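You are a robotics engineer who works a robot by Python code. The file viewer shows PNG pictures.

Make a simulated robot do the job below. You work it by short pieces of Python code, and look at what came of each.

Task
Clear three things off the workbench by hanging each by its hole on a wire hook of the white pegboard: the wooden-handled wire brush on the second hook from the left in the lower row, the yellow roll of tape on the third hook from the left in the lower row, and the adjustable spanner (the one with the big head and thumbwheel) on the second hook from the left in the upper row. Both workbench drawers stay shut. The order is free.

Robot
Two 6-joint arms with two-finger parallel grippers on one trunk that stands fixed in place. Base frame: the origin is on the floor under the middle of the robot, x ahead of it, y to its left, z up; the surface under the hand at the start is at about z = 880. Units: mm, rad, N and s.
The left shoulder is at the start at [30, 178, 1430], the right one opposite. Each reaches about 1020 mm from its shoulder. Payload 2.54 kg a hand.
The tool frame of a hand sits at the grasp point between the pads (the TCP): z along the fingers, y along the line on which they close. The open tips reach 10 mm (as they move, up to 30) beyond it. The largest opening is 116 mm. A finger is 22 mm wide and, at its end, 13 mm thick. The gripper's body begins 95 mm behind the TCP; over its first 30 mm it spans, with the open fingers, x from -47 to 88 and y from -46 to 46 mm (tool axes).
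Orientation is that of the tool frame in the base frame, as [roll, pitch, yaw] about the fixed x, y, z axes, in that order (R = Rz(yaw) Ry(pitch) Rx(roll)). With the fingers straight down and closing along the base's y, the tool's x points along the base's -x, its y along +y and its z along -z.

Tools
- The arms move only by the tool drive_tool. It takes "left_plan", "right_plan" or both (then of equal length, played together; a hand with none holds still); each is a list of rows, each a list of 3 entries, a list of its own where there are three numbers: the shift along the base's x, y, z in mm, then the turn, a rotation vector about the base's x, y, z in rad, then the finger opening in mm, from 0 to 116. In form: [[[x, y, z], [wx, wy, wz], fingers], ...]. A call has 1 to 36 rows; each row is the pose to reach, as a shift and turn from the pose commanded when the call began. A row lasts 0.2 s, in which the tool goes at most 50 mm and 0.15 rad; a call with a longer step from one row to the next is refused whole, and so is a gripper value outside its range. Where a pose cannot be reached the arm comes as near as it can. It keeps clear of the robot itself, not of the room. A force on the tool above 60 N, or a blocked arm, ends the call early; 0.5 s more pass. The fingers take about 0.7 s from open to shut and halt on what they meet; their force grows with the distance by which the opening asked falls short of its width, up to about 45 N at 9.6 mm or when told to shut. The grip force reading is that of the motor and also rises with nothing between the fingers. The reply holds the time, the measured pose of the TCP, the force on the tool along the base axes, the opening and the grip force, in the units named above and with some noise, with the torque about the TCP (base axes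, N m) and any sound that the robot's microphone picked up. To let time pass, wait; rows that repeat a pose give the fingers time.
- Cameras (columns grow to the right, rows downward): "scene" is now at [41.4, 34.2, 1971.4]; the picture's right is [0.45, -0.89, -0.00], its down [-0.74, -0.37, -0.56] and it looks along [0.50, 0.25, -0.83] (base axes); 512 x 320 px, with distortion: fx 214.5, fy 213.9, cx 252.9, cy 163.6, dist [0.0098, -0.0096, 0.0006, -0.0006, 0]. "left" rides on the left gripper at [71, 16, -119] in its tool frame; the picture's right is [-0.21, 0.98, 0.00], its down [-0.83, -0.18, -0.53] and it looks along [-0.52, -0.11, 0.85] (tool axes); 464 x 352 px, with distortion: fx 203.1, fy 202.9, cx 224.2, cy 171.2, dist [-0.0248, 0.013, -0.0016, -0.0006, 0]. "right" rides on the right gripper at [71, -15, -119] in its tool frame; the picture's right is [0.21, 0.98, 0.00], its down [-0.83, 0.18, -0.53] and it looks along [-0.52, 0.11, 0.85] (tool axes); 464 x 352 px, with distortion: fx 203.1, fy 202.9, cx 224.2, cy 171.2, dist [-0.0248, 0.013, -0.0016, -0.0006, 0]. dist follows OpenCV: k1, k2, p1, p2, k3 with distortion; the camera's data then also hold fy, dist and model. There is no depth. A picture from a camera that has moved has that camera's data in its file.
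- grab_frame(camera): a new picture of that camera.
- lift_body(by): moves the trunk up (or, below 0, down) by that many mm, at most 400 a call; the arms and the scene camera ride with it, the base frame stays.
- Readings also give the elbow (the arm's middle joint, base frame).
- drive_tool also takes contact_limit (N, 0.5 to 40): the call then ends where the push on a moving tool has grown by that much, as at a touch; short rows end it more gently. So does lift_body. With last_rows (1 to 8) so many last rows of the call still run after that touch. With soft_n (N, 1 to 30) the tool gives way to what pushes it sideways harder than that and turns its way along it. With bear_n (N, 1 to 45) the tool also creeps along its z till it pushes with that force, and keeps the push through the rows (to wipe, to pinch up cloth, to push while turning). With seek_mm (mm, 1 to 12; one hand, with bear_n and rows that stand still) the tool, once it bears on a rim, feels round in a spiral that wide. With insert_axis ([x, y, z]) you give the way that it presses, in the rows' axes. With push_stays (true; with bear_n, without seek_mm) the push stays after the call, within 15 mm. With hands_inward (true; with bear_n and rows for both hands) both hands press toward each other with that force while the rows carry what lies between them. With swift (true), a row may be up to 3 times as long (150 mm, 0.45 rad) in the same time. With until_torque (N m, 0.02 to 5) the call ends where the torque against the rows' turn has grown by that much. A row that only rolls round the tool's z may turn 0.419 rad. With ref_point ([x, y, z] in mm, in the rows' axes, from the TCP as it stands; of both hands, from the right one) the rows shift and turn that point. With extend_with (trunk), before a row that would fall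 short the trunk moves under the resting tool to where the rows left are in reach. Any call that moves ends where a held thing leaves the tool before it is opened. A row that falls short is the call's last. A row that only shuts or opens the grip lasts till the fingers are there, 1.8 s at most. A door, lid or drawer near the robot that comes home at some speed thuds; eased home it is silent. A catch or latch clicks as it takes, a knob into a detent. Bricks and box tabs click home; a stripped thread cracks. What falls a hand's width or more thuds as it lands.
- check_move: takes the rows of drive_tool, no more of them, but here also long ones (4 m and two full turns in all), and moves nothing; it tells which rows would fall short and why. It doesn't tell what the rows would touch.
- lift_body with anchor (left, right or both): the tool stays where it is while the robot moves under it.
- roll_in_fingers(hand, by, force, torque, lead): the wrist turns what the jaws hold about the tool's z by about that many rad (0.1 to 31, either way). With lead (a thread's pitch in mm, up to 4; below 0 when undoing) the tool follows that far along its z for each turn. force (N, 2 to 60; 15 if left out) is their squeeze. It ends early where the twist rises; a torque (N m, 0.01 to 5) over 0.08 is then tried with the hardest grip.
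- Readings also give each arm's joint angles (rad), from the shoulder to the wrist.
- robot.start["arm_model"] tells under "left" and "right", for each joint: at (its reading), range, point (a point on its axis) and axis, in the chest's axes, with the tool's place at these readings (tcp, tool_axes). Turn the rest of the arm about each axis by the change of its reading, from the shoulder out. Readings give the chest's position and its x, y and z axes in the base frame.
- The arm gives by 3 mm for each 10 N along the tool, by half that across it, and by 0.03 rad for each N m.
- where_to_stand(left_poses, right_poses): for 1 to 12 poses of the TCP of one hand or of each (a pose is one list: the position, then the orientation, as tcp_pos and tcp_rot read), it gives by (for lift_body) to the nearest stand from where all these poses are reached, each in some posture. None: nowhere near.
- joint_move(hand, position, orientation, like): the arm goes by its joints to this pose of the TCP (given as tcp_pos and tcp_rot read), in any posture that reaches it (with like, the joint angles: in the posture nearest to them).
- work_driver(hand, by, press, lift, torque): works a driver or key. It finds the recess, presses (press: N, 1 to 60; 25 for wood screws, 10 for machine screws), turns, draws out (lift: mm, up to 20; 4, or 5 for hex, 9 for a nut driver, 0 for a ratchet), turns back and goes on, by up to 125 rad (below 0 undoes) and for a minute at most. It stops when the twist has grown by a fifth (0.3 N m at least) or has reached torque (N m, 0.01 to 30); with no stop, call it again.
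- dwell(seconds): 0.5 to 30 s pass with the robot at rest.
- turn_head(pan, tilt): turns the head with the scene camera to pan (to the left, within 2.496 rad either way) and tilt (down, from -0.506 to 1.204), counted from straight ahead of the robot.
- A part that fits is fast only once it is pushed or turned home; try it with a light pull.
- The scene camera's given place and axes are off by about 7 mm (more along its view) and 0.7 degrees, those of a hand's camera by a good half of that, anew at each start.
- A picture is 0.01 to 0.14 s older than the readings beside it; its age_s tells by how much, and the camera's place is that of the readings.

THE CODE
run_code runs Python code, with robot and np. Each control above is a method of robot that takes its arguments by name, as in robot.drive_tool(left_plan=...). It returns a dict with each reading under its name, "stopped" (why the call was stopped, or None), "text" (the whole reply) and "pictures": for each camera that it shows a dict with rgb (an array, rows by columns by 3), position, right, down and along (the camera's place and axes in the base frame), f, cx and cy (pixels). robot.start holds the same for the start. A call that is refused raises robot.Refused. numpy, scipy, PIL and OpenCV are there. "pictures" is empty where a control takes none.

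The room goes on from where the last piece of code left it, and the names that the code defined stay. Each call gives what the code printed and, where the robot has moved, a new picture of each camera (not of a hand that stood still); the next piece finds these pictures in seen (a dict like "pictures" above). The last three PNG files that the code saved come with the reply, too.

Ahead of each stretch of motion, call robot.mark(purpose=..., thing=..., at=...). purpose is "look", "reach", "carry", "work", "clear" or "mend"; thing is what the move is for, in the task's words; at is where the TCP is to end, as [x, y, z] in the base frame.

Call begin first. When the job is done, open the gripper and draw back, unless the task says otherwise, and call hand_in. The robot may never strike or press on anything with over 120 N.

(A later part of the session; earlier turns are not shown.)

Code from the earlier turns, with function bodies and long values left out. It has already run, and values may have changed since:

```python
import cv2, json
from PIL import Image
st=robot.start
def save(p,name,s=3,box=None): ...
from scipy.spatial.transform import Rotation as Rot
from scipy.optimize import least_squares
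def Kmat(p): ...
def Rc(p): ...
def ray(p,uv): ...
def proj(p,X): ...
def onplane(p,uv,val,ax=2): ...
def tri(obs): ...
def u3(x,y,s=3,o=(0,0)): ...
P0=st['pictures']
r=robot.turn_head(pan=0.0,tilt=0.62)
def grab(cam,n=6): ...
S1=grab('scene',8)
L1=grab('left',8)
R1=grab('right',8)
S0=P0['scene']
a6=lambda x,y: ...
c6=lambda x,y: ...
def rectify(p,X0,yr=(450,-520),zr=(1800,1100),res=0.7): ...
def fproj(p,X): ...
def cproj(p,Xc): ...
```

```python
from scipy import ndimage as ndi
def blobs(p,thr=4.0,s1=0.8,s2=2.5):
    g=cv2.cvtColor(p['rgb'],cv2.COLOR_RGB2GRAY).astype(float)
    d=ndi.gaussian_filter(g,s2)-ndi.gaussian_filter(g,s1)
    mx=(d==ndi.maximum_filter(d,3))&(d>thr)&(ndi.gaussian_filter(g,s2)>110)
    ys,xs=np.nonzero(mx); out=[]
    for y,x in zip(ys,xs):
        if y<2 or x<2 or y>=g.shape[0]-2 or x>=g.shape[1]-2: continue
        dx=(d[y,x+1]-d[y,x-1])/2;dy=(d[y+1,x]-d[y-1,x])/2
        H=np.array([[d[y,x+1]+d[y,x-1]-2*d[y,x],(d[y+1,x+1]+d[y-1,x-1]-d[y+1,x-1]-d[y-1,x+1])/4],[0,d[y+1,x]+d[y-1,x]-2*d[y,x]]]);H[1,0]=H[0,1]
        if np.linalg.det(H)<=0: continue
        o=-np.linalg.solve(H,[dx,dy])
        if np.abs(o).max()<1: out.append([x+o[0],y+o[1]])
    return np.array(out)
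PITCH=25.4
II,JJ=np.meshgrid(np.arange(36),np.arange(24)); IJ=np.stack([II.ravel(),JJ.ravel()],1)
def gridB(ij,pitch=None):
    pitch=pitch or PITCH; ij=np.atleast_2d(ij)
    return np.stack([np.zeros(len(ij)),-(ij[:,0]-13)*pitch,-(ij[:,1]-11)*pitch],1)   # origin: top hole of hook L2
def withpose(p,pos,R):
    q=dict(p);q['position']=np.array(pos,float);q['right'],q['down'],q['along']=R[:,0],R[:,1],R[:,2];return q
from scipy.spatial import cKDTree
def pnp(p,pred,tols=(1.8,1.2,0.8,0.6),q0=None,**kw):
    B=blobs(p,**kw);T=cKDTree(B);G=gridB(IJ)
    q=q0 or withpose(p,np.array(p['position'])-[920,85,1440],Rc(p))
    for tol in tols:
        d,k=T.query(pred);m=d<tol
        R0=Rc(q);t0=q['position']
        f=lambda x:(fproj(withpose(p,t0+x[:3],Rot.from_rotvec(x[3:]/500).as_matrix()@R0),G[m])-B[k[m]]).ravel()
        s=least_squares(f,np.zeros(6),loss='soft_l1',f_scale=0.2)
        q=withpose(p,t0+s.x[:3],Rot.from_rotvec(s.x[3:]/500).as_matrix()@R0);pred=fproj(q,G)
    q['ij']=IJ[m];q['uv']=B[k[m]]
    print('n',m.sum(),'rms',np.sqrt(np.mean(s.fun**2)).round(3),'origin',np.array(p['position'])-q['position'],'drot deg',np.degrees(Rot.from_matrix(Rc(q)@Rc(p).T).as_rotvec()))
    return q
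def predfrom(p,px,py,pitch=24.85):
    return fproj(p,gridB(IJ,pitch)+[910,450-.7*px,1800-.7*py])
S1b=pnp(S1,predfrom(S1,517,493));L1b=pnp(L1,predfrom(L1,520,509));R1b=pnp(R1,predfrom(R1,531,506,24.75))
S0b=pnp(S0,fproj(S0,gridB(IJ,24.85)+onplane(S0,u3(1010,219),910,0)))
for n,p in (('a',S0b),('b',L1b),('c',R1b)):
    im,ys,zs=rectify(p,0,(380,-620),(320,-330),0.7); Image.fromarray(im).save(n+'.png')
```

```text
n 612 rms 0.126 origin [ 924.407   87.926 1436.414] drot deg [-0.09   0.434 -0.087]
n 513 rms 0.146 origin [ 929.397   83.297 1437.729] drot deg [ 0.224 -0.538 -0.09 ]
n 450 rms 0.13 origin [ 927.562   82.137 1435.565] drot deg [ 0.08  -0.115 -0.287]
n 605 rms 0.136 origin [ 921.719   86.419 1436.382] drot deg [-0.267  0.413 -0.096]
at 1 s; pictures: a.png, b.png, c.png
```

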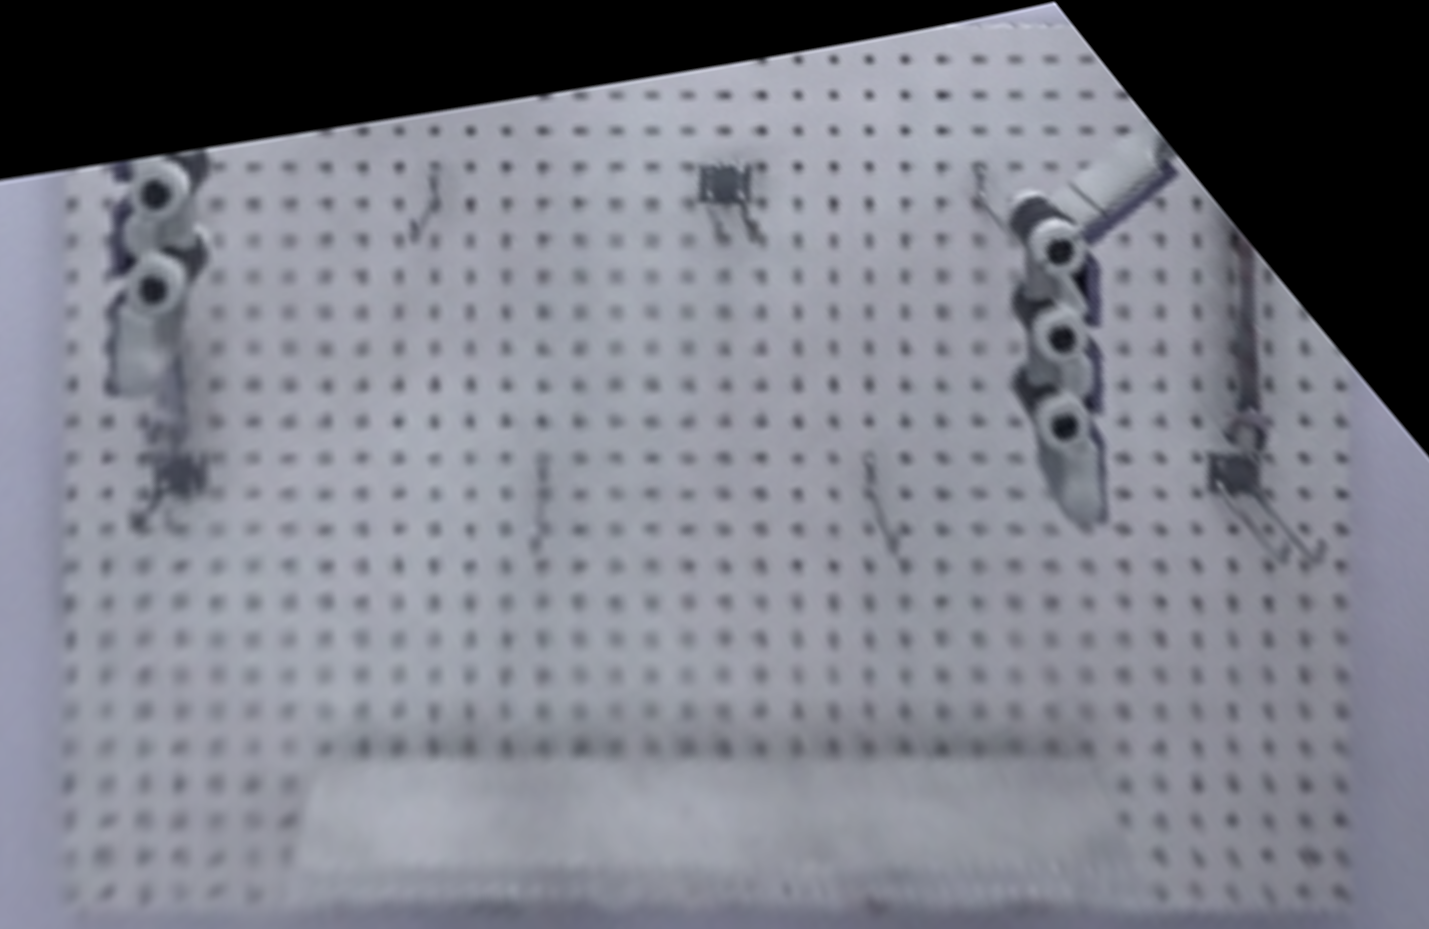

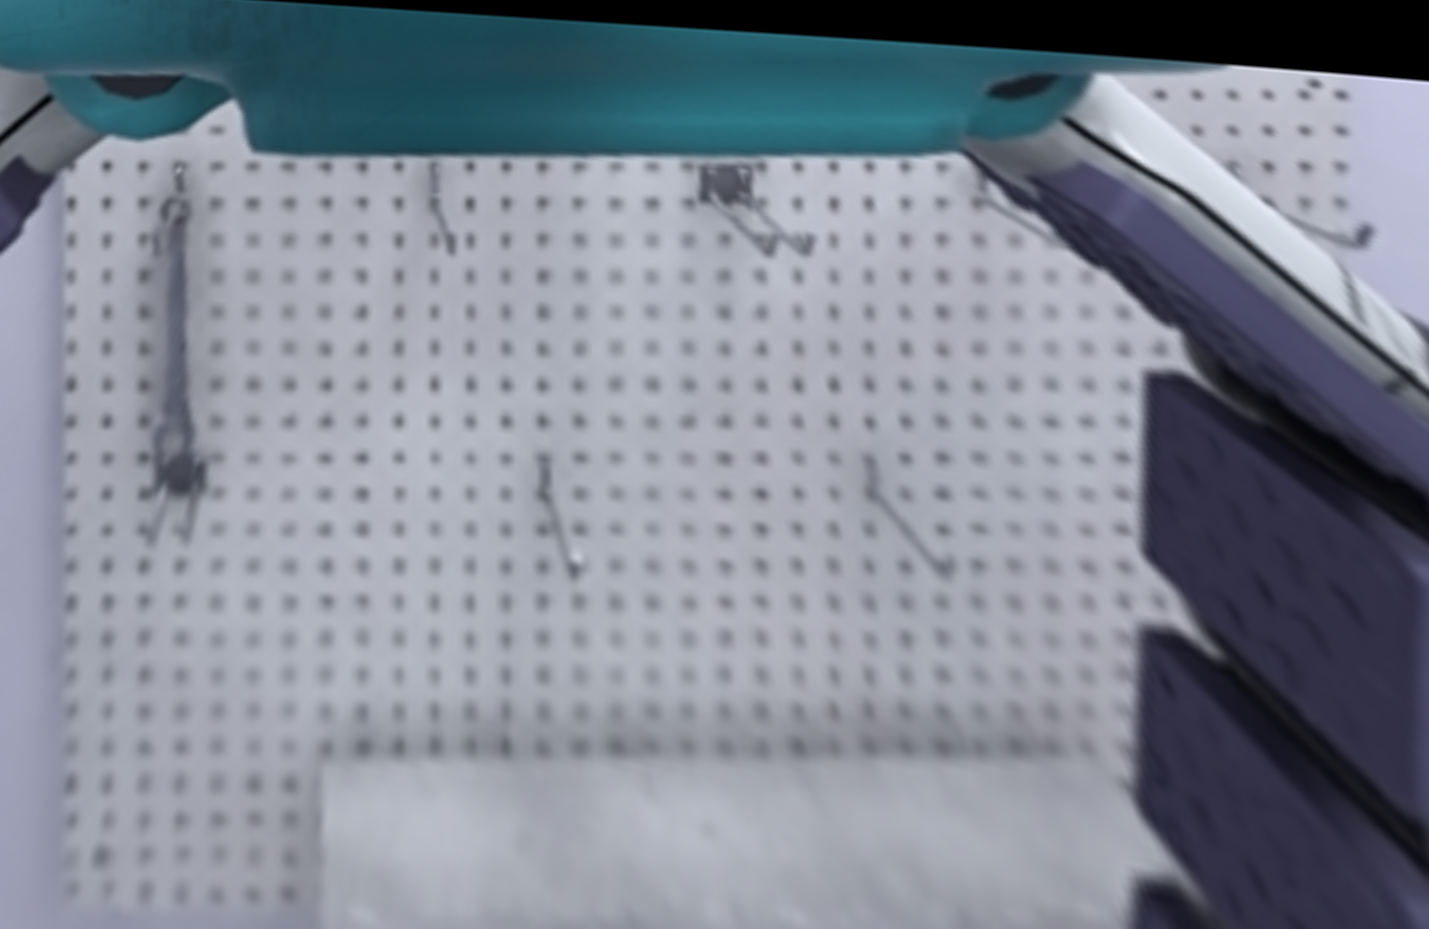

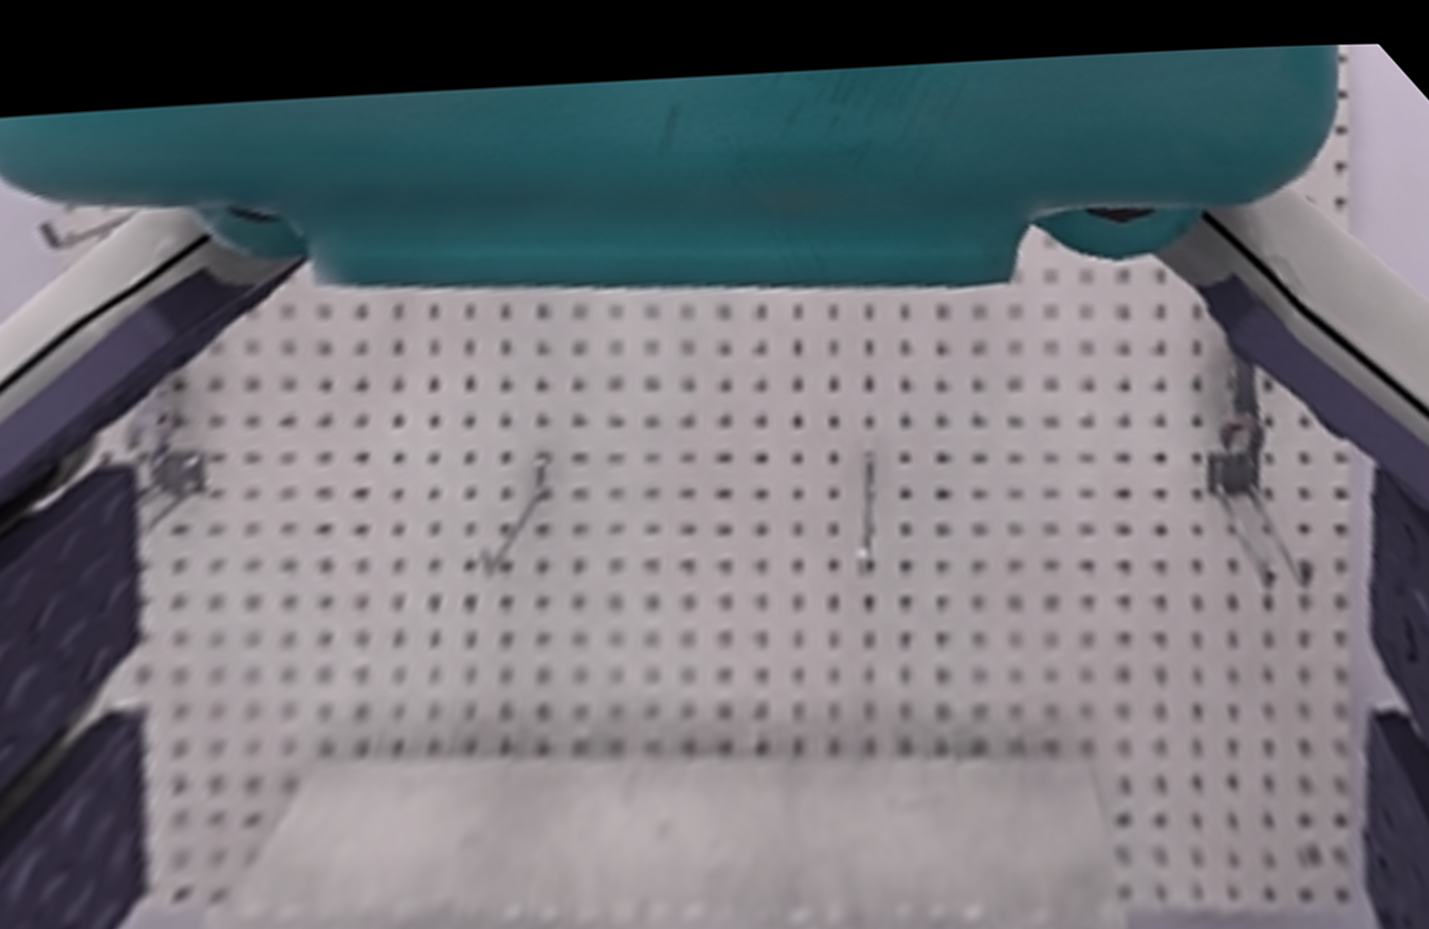

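```python
O=np.array([927,84,1436.5])
def rp(p,x,y): return fproj(p,[[0,380-.7*x,320-.7*y]])[0]
def T(name,obs):
    X,e=tri(obs);print(name,X,'base',X+O,np.abs(e).max());return X
b6=lambda x,y:u3(x,y,6,(180,210))
T('L2 bend',[(L1b,rp(L1b,577,575)),(R1b,rp(R1b,491,571)),(S1b,a6(592,520)),(S0b,rp(S0b,536,550))])
T('L2 tip',[(L1b,rp(L1b,579,556)),(R1b,rp(R1b,483,552))])
T('L3 bend',[(L1b,rp(L1b,945,572)),(R1b,rp(R1b,866,571)),(S1b,a6(897,520)),(S0b,rp(S0b,895,552))])
T('L3 tip',[(L1b,rp(L1b,953,557)),(R1b,rp(R1b,864,553))])
T('U2 bend',[(L1b,rp(L1b,451,251)),(S1b,a6(459,272)),(S0b,rp(S0b,415,238))])
T('tape',[(S0b,u3(1001,641)),(R1b,u3(644,322)),(L1b,u3(482,378)),(S1b,b6(632,430))])
T('brush hole',[(S0b,u3(668,593)),(R1b,u3(1030,283)),(L1b,u3(791,185))])
T('brush tip',[(S0b,u3(800,650)),(R1b,u3(868,251)),(L1b,u3(625,229))])
T('spanner hole',[(S0b,u3(895,553)),(R1b,u3(764,398)),(L1b,u3(619,394)),(S1b,b6(367,340))])
T('bench corner',[(S0b,u3(672,355)),(R1b,u3(1034,566))])
T('weld',[(S1b,b6(230,437)),(L1b,u3(671,341)),(R1b,u3(841,366)),(S0b,u3(824,565))])
T('shelf corner',[(S0b,u3(856,345)),(L1b,u3(754,557)),(R1b,u3(882,612)),(S1b,a6(412,724))])
def topview(p,z,xr,yr,res,O=np.zeros(3)):
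    xs=np.arange(xr[1],xr[0],-res); ys=np.arange(yr[1],yr[0],-res)
    Y,X=np.meshgrid(ys,xs); P=np.stack([X.ravel(),Y.ravel(),np.full(Y.size,z)],1)-O
    uv=fproj(p,P).reshape(Y.shape+(2,)).astype(np.float32)
    im=cv2.remap(p['rgb'],uv[...,0],uv[...,1],cv2.INTER_CUBIC)
    st_=50 if res>0.3 else 20
    for x in range(int(np.ceil(xr[0]/st_))*st_,int(xr[1]),st_):
        v=int((xr[1]-x)/res);cv2.line(im,(0,v),(12,v),(255,255,0),1);cv2.putText(im,str(x),(14,v+4),0,0.4,(255,255,0),1)
    for y in range(int(np.ceil(yr[0]/st_))*st_,int(yr[1]),st_):
        u=int((yr[1]-y)/res);cv2.line(im,(u,0),(u,12),(255,255,0),1);cv2.putText(im,str(y),(u-12,24),0,0.4,(255,255,0),1)
    return im
for n,p in (('a',S0b),('b',L1b),('c',R1b)):
    Image.fromarray(topview(p,890,(300,800),(-300,650),0.7,O)).save(n+'.png')
```

```text
L2 bend [-77.88   -1.198 -13.238] base [ 849.12    82.802 1423.262] 0.6
L2 tip [-85.495  -1.096   5.9  ] base [ 841.505   82.904 1442.4  ] 0.0
L3 bend [ -74.183 -230.661  -16.021] base [ 852.817 -146.661 1420.479] 0.5
L3 tip [ -82.359 -229.538    2.591] base [ 844.641 -145.538 1439.091] 0.0
U2 bend [-82.349  75.955 189.609] base [ 844.651  159.955 1626.109] 0.3
tape [-338.228 -248.741 -538.455] base [ 588.772 -164.741  898.045] 0.2
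brush hole [-523.846  309.308 -518.822] base [403.154 393.308 917.678] 0.4
brush tip [-514.247   56.082 -526.7  ] base [412.753 140.082 909.8  ] 0.5
spanner hole [-253.831  -24.911 -547.817] base [673.169  59.089 888.683] 0.3
bench corner [ -48.461  577.002 -487.319] base [878.539 661.002 949.181] 1.3
weld [-329.51    87.103 -558.901] base [597.49  171.103 877.599] 1.0
shelf corner [ -90.359  159.248 -225.196] base [ 836.641  243.248 1211.304] 0.9
at 1 s; pictures: a.png, b.png, c.png
```

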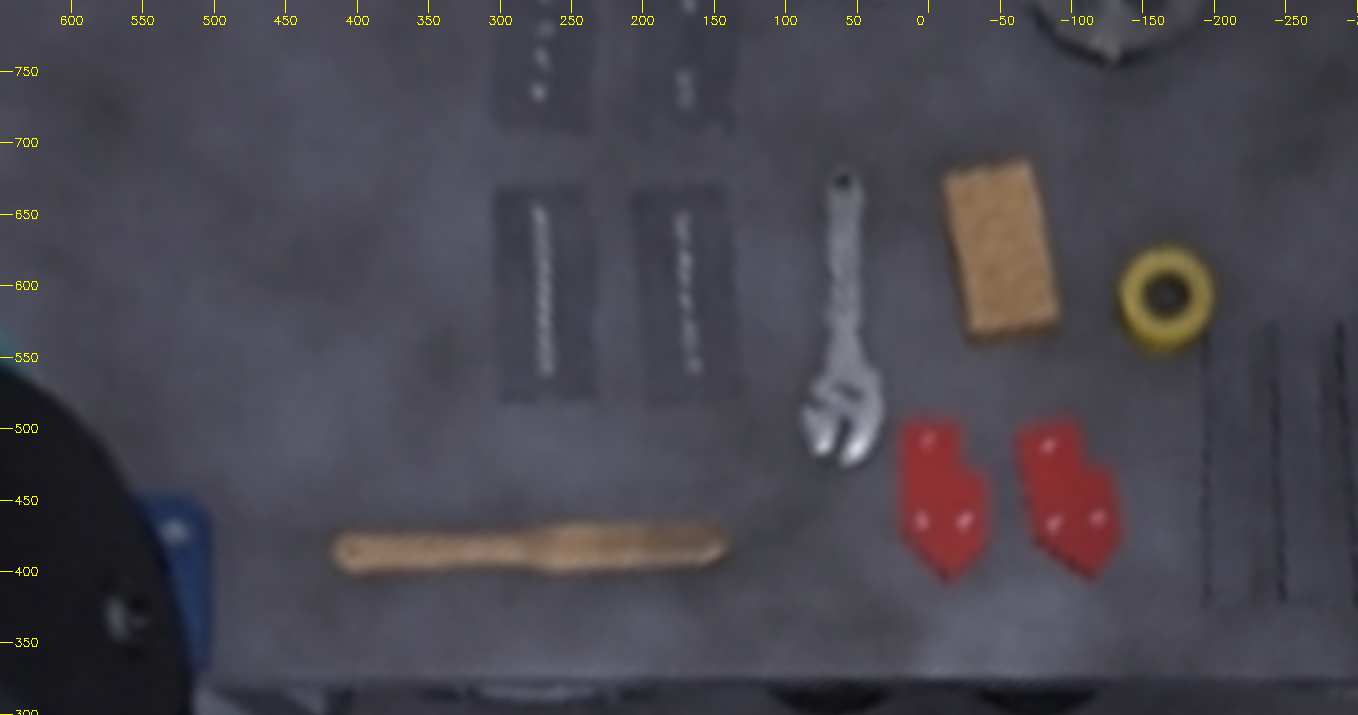

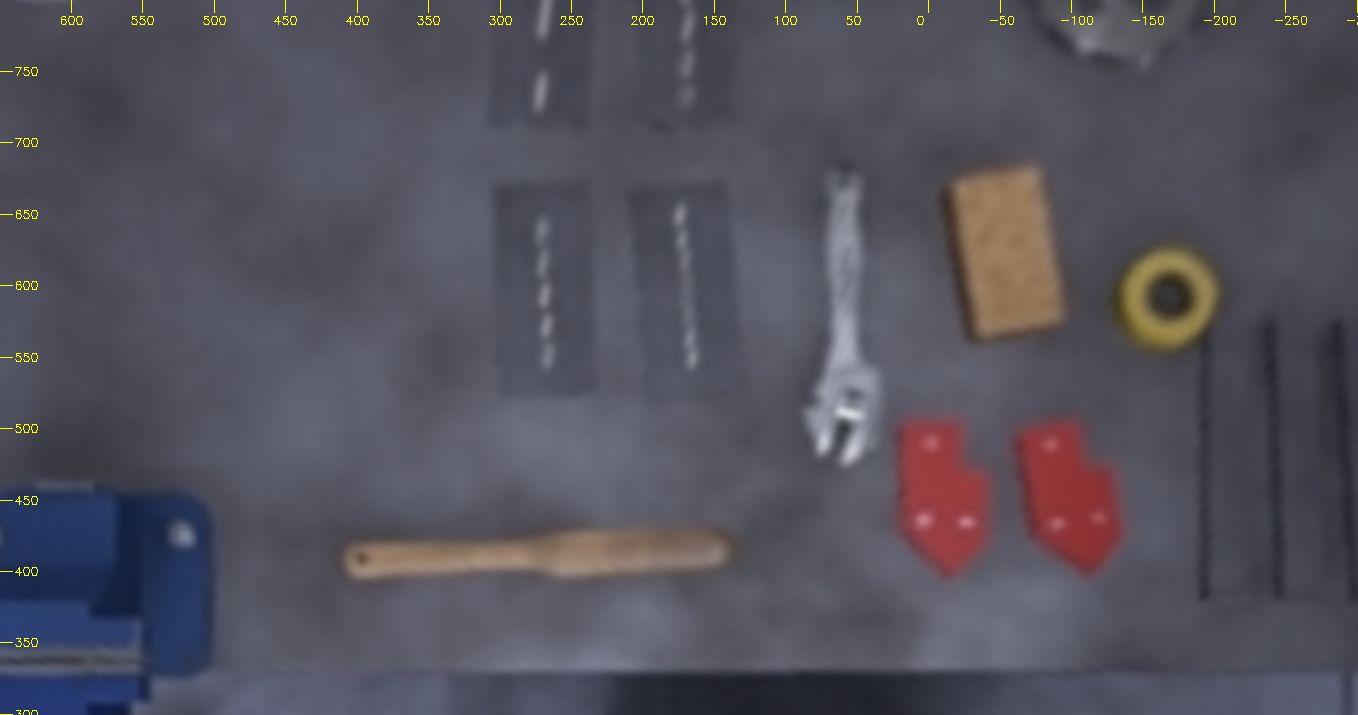

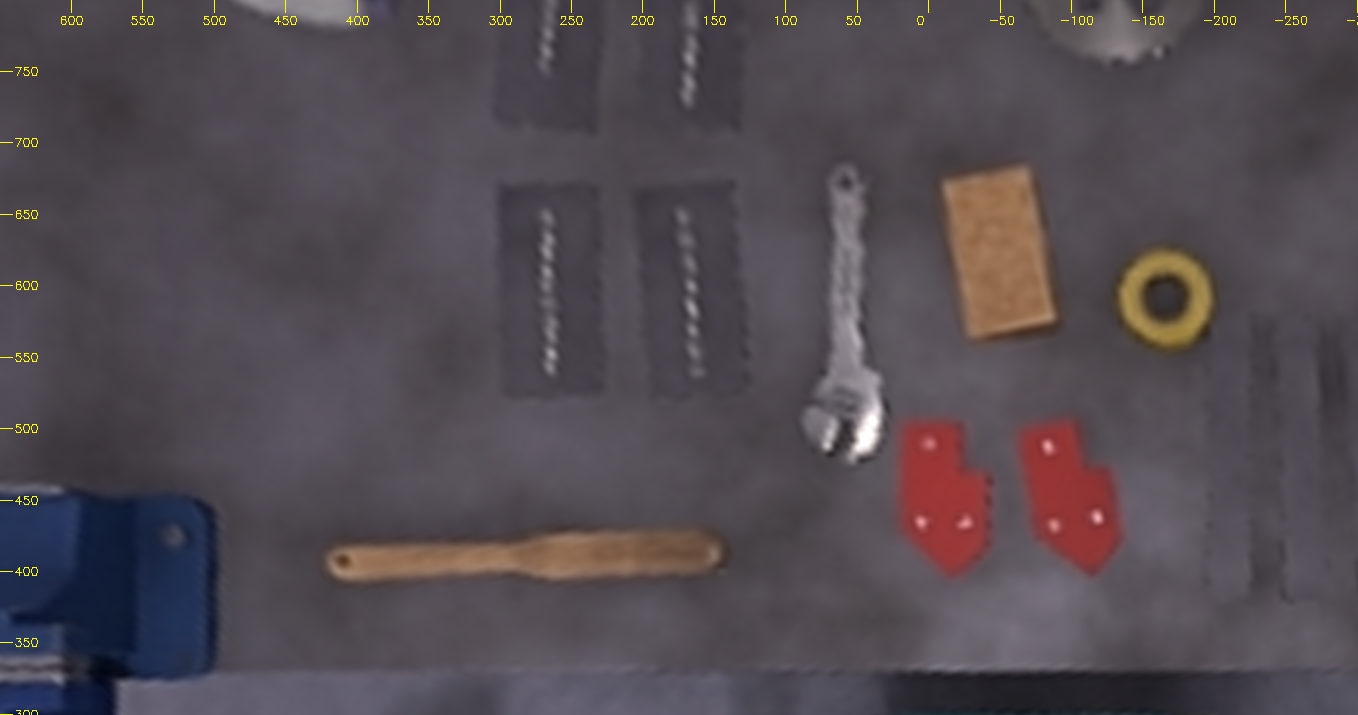

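```python
ims=[]
for n,p in (('a',S0b),('s',S1b),('b',L1b),('c',R1b)):
    im,ys,zs=rectify(p,0,(260,-480),(-170,-400),0.55); ims.append(im)
Image.fromarray(np.vstack(ims[:2])).save('a.png');Image.fromarray(np.vstack(ims[2:])).save('b.png')
save(R1,'c.png',8,(330,240,400,330))
def rpy(R): return Rot.from_matrix(R).as_euler('xyz').tolist()
def Rz_x(z,x):
    z=np.array(z,float);z/=np.linalg.norm(z);x=np.array(x,float);x=x-z*(x@z);x/=np.linalg.norm(x);return np.array([x,np.cross(z,x),z]).T
def pose(p,R): return list(map(float,p))+rpy(R)
D=[0,0,-1]
for nm,kw in dict(
  tapeR=dict(right_poses=[pose([589,-165,892],Rz_x(D,[-1,0,0]))]),
  spanL=dict(left_poses=[pose([590,58,892],Rz_x(D,[-1,0,0]))]),
  spanL2=dict(left_poses=[pose([590,58,892],Rz_x(D,[1,0,0]))]),
  spanR2=dict(right_poses=[pose([590,58,892],Rz_x(D,[1,0,0]))]),
  brushL=dict(left_poses=[pose([405,320,905],Rz_x(D,[0,1,0]))]),
  brushR=dict(right_poses=[pose([405,320,905],Rz_x(D,[0,1,0]))]),
  ).items():
    print(nm,robot.where_to_stand(**kw)['text'])
```

```text
tapeR by: -100.0
spanL by: -100.0
spanL2 by: -100.0
spanR2 by: -200.0
brushL by: -300.0
brushR by: -200.0
at 1 s; pictures: scene, a.png, b.png, c.png
```

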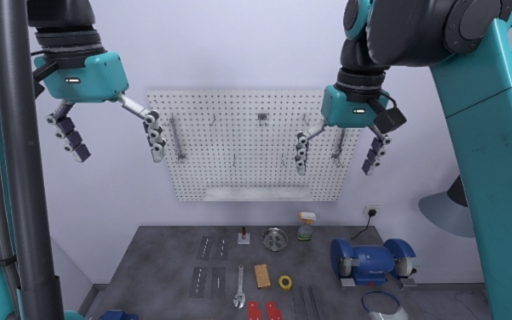

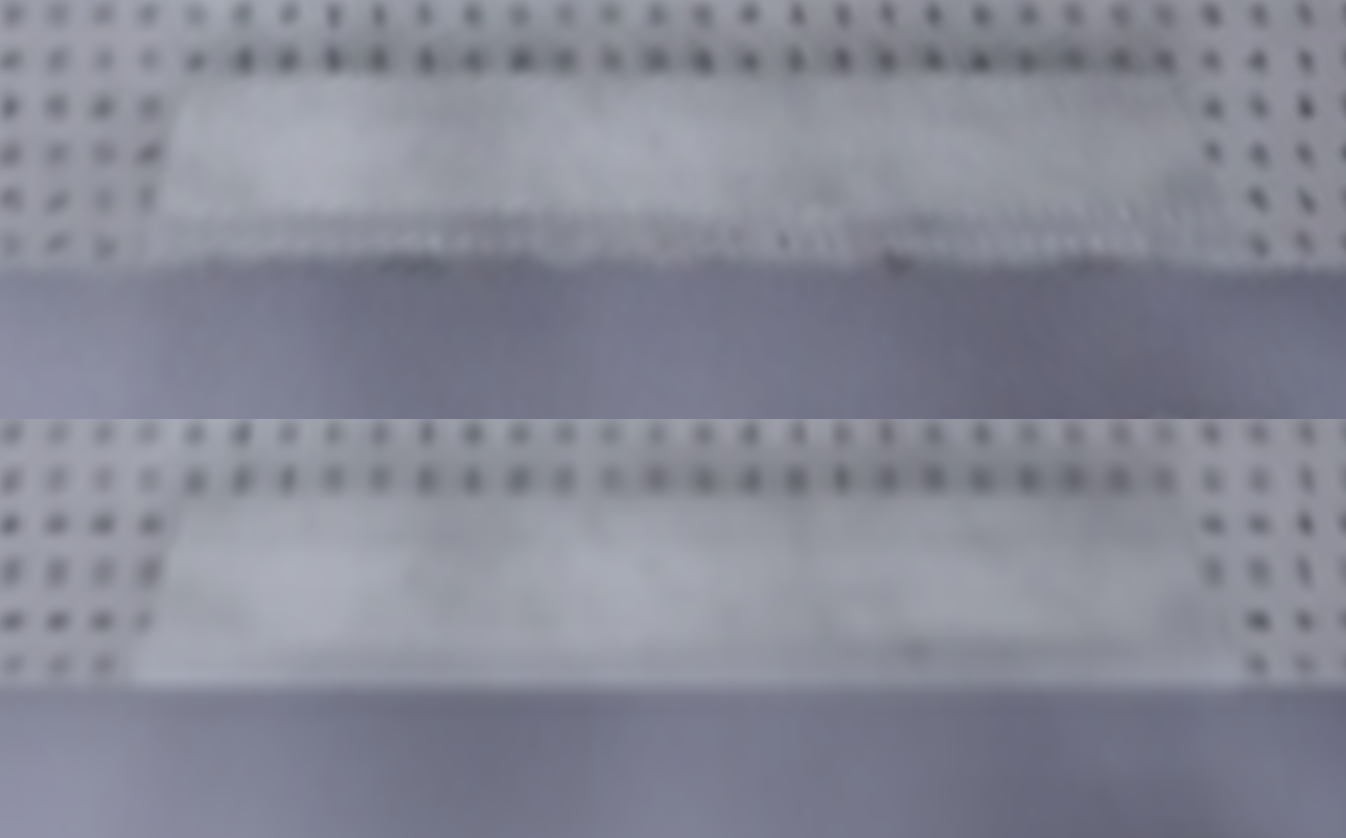

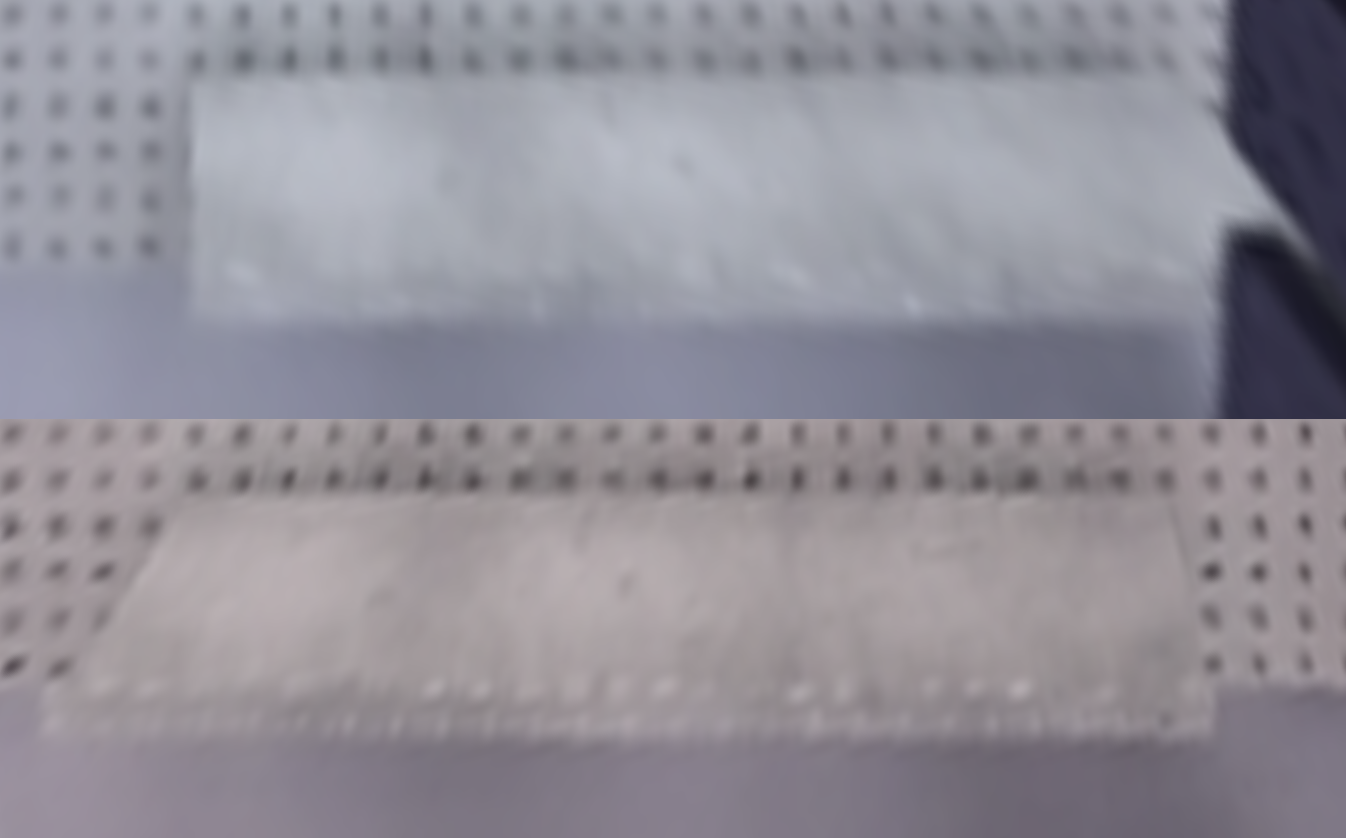

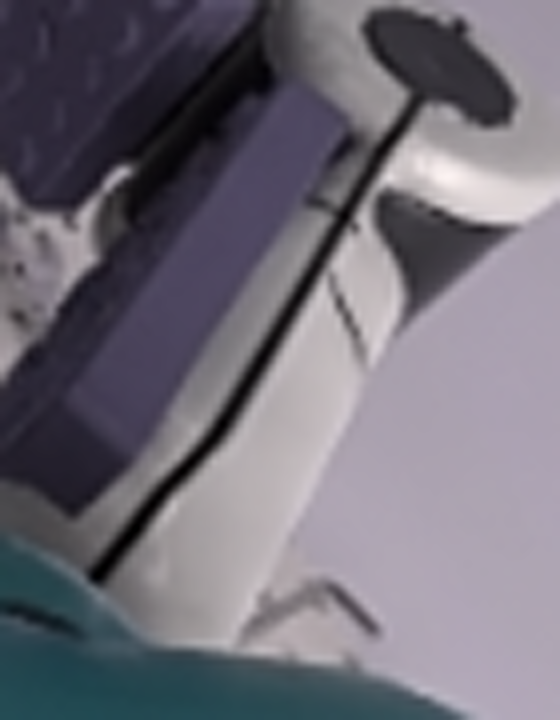

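```python
r=robot.grab_frame(camera='left');print(r.keys(),r['text'])
for i in range(4):
    p=robot.grab_frame(camera='left')['pictures']['left'];print(p['position'],p['along'].tolist())
robot.mark(purpose='reach',thing='wire brush and roll of tape',at=[371,219,1550])
r=robot.lift_body(by=-255);print(r['text'])
```

```text
dict_keys(['stopped', 'text', 'taken', 'pictures']) taken
[ 300.1  236.3 1922.6] [0.519, -0.1142, -0.8471]
[ 300.1  236.3 1922.6] [0.519, -0.1142, -0.8471]
[ 300.1  236.3 1922.6] [0.519, -0.1142, -0.8471]
[ 300.1  236.3 1922.6] [0.519, -0.1142, -0.8471]
time_s: 5.1
left_tcp_pos: [370.3, 219.6, 1550.2]
left_tcp_rot: [-3.141, -0.002, 3.141]
left_contact_force: [0.4, 0.3, 0.4]
left_ft_torque: [-0.01, -0.02, 0.02]
left_grip_width: 116.2
left_gripper_force: 0.1
left_joint angles: [0.12, 0.178, 0.0, 0.574, 0.0, 1.571, -0.12]
left_elbow: [90.0, 186.0, 1523.4]
right_tcp_pos: [398.9, -160.2, 1500.1]
right_tcp_rot: [3.142, -0.001, 3.141]
right_contact_force: [-0.5, -0.2, -0.6]
right_ft_torque: [-0.02, 0.01, -0.01]
right_grip_width: 116.0
right_gripper_force: 0.0
right_joint angles: [-0.049, 0.07, 0.0, 0.838, 0.0, 1.571, 0.047]
right_elbow: [54.8, -174.7, 1528.0]
trunk travel left (down, up): [-223.0, 317.0]
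chest position: [2.1, 0.8, 1173.5]
chest axes: [[1.0, 0.0, -0.0018], [0.0, 1.0, -0.0001], [0.0018, 0.0001, 1.0]]
head pan, tilt: [0.0, 0.62]
at 5 s; pictures: scene, right, left
```

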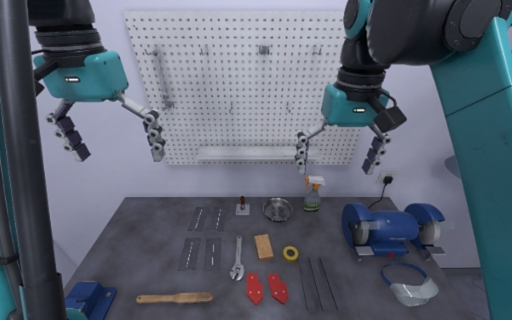

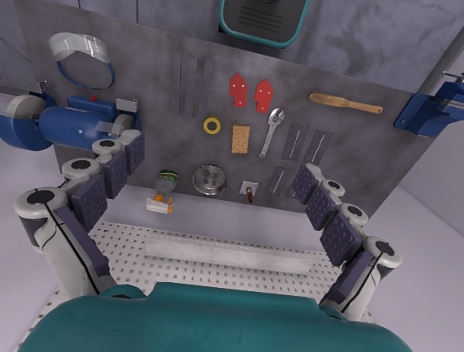

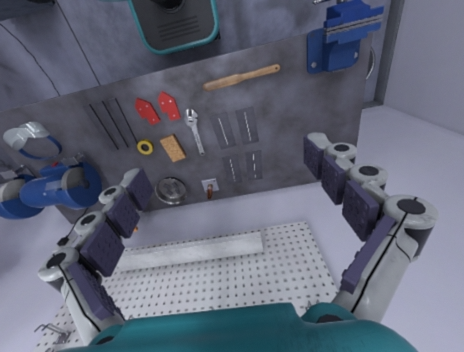

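```python
last=r
S2=grab('scene',6); L2=grab('left',6); R2=grab('right',6)
def like(p,pref,prefb):
    # board-frame pose of p, using the mount error seen in a reference picture
    dR=Rc(pref).T@Rc(prefb); dt=Rc(pref).T@(prefb['position']+O-pref['position'])
    return withpose(p,np.array(p['position'])+Rc(p)@dt-O,Rc(p)@dR)
def loc(p,pref,prefb,**kw):
    q=like(p,pref,prefb); return pnp(p,fproj(q,gridB(IJ)),q0=q,**kw)
S2b=loc(S2,S1,S1b);L2b=loc(L2,L1,L1b);R2b=loc(R2,R1,R1b)
Image.fromarray(np.vstack([topview(p,912,(370,450),(100,450),0.28,O) for p in (S2b,L2b,R2b)])).save('a.png')
Image.fromarray(np.hstack([topview(p,899,(520,660),(-240,-90),0.3,O) for p in (S2b,L2b,R2b)])).save('b.png')
save(S2,'c.png',8,(140,35,310,125))
print(np.array(S2['position'])-S1['position'],S2b['position']-S1b['position'])
```

```text
n 623 rms 0.125 origin [ 924.725   87.781 1436.347] drot deg [-0.085  0.44  -0.088]
n 258 rms 0.135 origin [ 928.605   82.115 1438.437] drot deg [ 0.144 -0.631 -0.111]
n 152 rms 0.146 origin [ 927.681   82.55  1434.623] drot deg [ 0.138  0.004 -0.408]
[  -0.7   -0.2 -254.5] [  -1.018   -0.055 -254.433]
at 5 s; pictures: a.png, b.png, c.png
```

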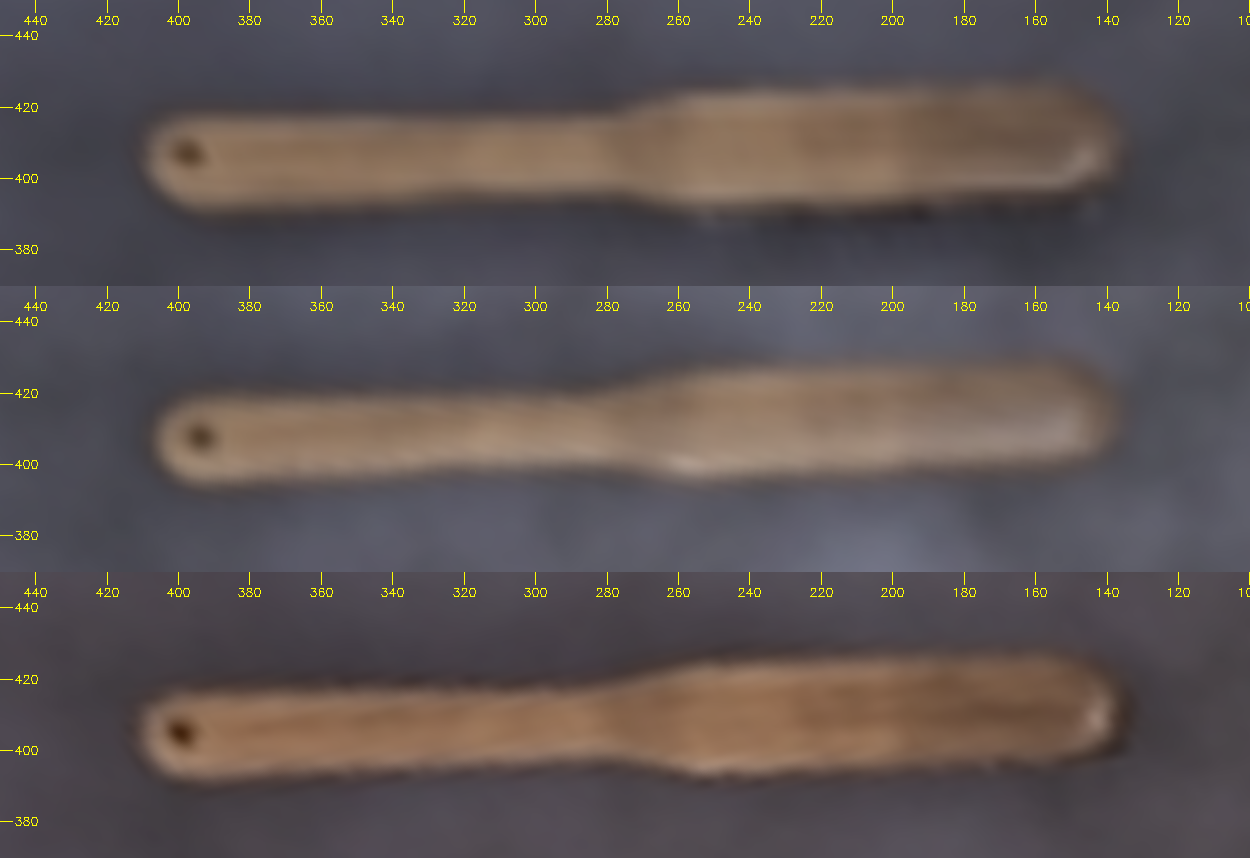

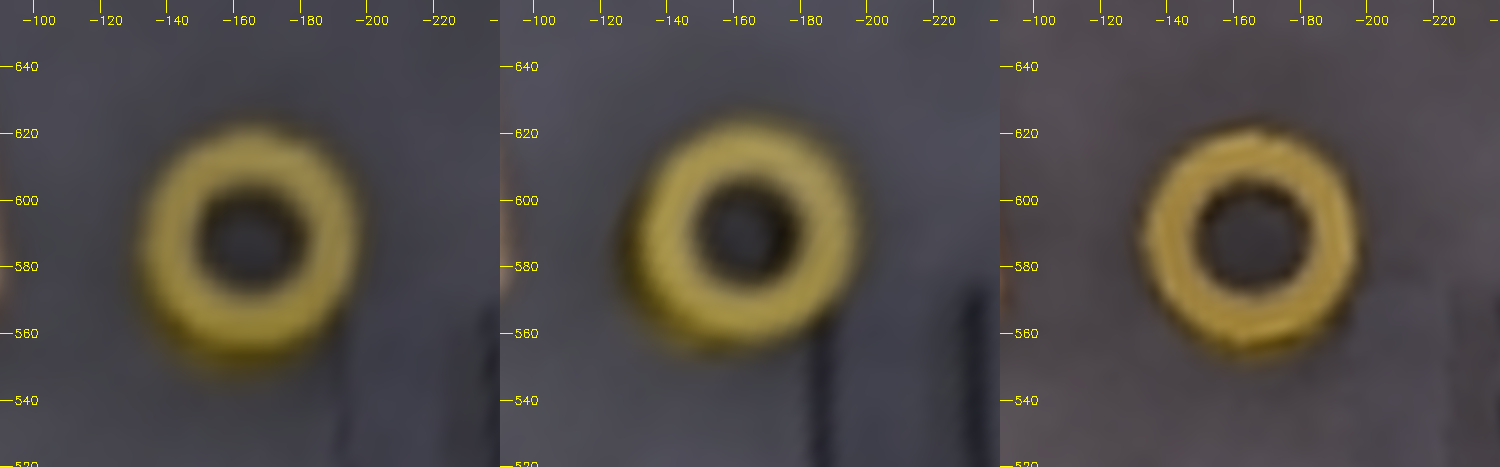

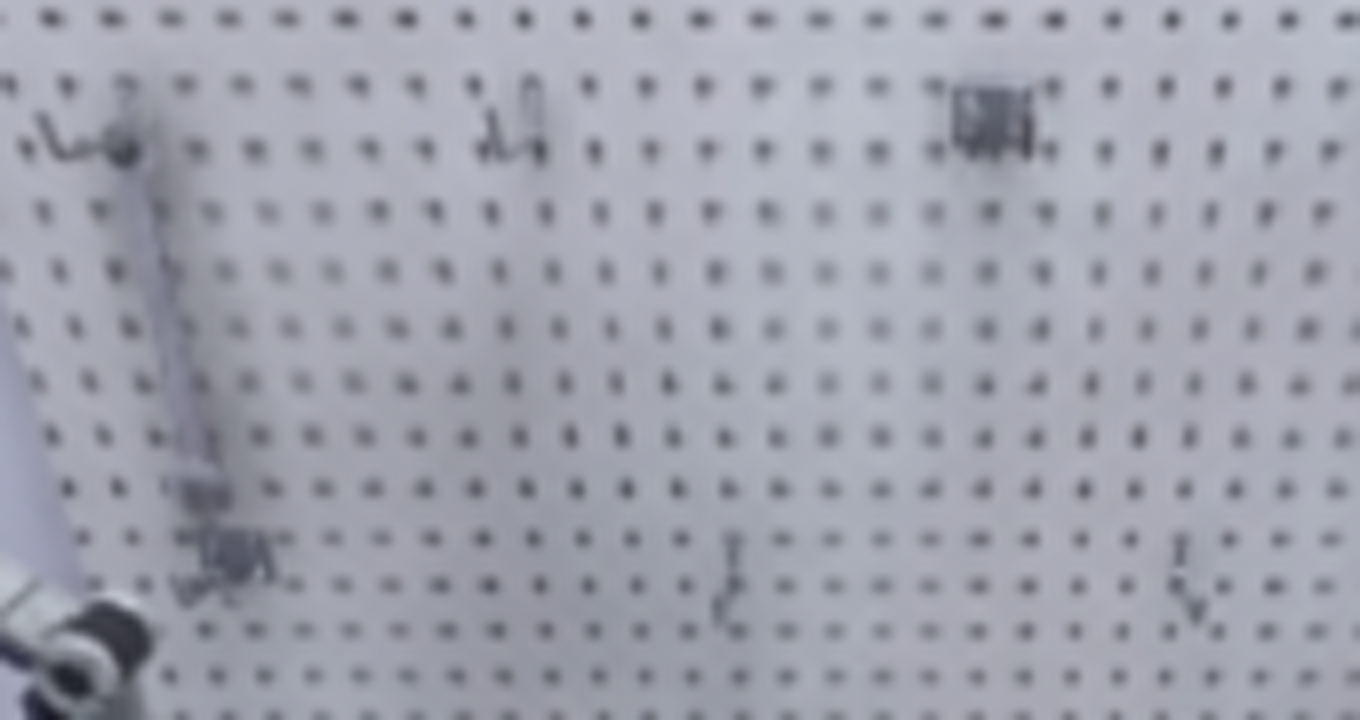

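```python
from scipy.interpolate import CubicSpline, PchipInterpolator
from scipy.spatial.transform import RotationSpline, Slerp
def cur(h,r=None):
    r=r or last; return np.array(r[h+'_tcp_pos'],float),Rot.from_euler('xyz',r[h+'_tcp_rot']).as_matrix()
GR={'left':116,'right':116}
def dense(h,wps,start=None):
    p0,R0=start or cur(h)
    P=np.array([p0]+[w[0] for w in wps],float);Rs=Rot.from_matrix([R0]+[w[1] for w in wps]);G=[GR[h]]+[w[2] for w in wps]
    d=[max(np.linalg.norm(P[i+1]-P[i])/50,(Rs[i+1]*Rs[i].inv()).magnitude()/.15,1e-3) for i in range(len(wps))]
    t=np.r_[0,np.cumsum(d)];tt=np.linspace(0,t[-1],400)
    Pd=PchipInterpolator(t,P)(tt);Rd=Slerp(t,Rs)(tt);Gd=np.interp(tt,t,G)
    return p0,R0,Pd,Rd,Gd
def arclen(D_,v,w):
    p0,R0,Pd,Rd,Gd=D_
    return np.r_[0,np.cumsum(np.maximum(np.maximum(np.linalg.norm(np.diff(Pd,axis=0),axis=1)/v,(Rd[1:]*Rd[:-1].inv()).magnitude()/w),1e-9))]
def prof(n):
    k=np.arange(n)+.5;v=np.minimum(1,np.minimum(k,n-k)/2.0);return np.cumsum(v)/v.sum()
def plan(v=44,w=0.135,n=None,hold=0,**hands):
    Ds={h:dense(h,x) for h,x in hands.items()};Ss={h:arclen(D_,v,w) for h,D_ in Ds.items()}
    n=n or int(np.ceil(max(s[-1] for s in Ss.values())+2))
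    out={}
    for h,(p0,R0,Pd,Rd,Gd) in Ds.items():
        s=Ss[h];ss=np.minimum(prof(n)*s[-1],s[-1]);rs=Slerp(s,Rd)(ss)
        rows=[[[float(np.interp(x,s,Pd[:,k])-p0[k]) for k in range(3)],(rs[i]*Rot.from_matrix(R0).inv()).as_rotvec().tolist(),float(np.interp(x,s,Gd))] for i,x in enumerate(ss)]
        out[h+'_plan']=rows+[rows[-1]]*hold
    return out
def brief(r,hs=('left','right')):
    print('t',r['time_s'],'stopped:',r['stopped'])
    for h in hs: print(' ',h,r[h+'_tcp_pos'],r[h+'_tcp_rot'],'F',r[h+'_contact_force'],'T',r[h+'_ft_torque'],'w',r[h+'_grip_width'],r[h+'_gripper_force'],'q',r[h+'_joint angles'])
    for l in r['text'].split('\n'):
        if not l.startswith(('left_','right_','time_s','chest axes','head pan','trunk travel')): print('  ',l)
def go(pl,**kw):
    global last
    r=robot.drive_tool(**pl,**kw);last=r
    for k,rows in pl.items(): GR[k[:-5]]=rows[-1][2]
    brief(r,[k[:-5] for k in pl]);return r
def az(a): a=np.radians(a);return np.array([np.cos(a),np.sin(a),0])
Rb=Rz_x(D,az(91.5));Rt=Rz_x(D,az(190))
pl=plan(left=[([406,320,1000],Rb,52)],right=[([589,-165,975],Rt,86)],hold=1)
c=robot.check_move(**pl);print(len(pl['left_plan']),c)
```

```text
16 {'stopped': None, 'text': 'every row is in reach', 'every row is in reach': '', 'pictures': {}}
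at 5 s; pictures: scene
```

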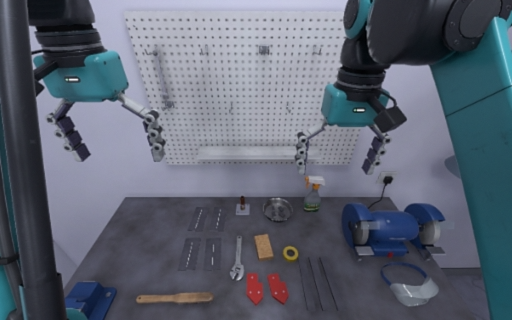

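```python
robot.mark(purpose='reach',thing='wire brush (left hand) and roll of tape (right hand)',at=[406,320,1000])
r=go(pl)
S3=grab('scene',4); L3=grab('left',6); R3=grab('right',6); r3=r
save(L3,'a.png');save(R3,'b.png');save(S3,'c.png')
```

```text
t 9.7 stopped: None
  left [405.3, 319.0, 1000.3] [-3.138, 0.008, 1.6] F [-0.6, -0.6, -1.0] T [-0.01, -0.01, -0.02] w 53.3 0.0 q [0.365, 0.307, 0.0, 2.513, 0.005, 1.574, -1.906]
  right [588.7, -166.7, 974.6] [-3.141, 0.002, -2.966] F [1.0, 0.4, -0.3] T [0.03, 0.01, 0.01] w 86.5 0.1 q [-0.019, 0.675, 0.0, 2.346, 0.0, 1.566, -0.155]
   left joints allow a turn about the tool's z of: [1.047, -4.887]
   right joints allow a turn about the tool's z of: [3.142, -2.793]
   chest position: [2.7, -0.2, 1173.9]
at 10 s; pictures: scene, right, left, a.png, b.png, c.png
```

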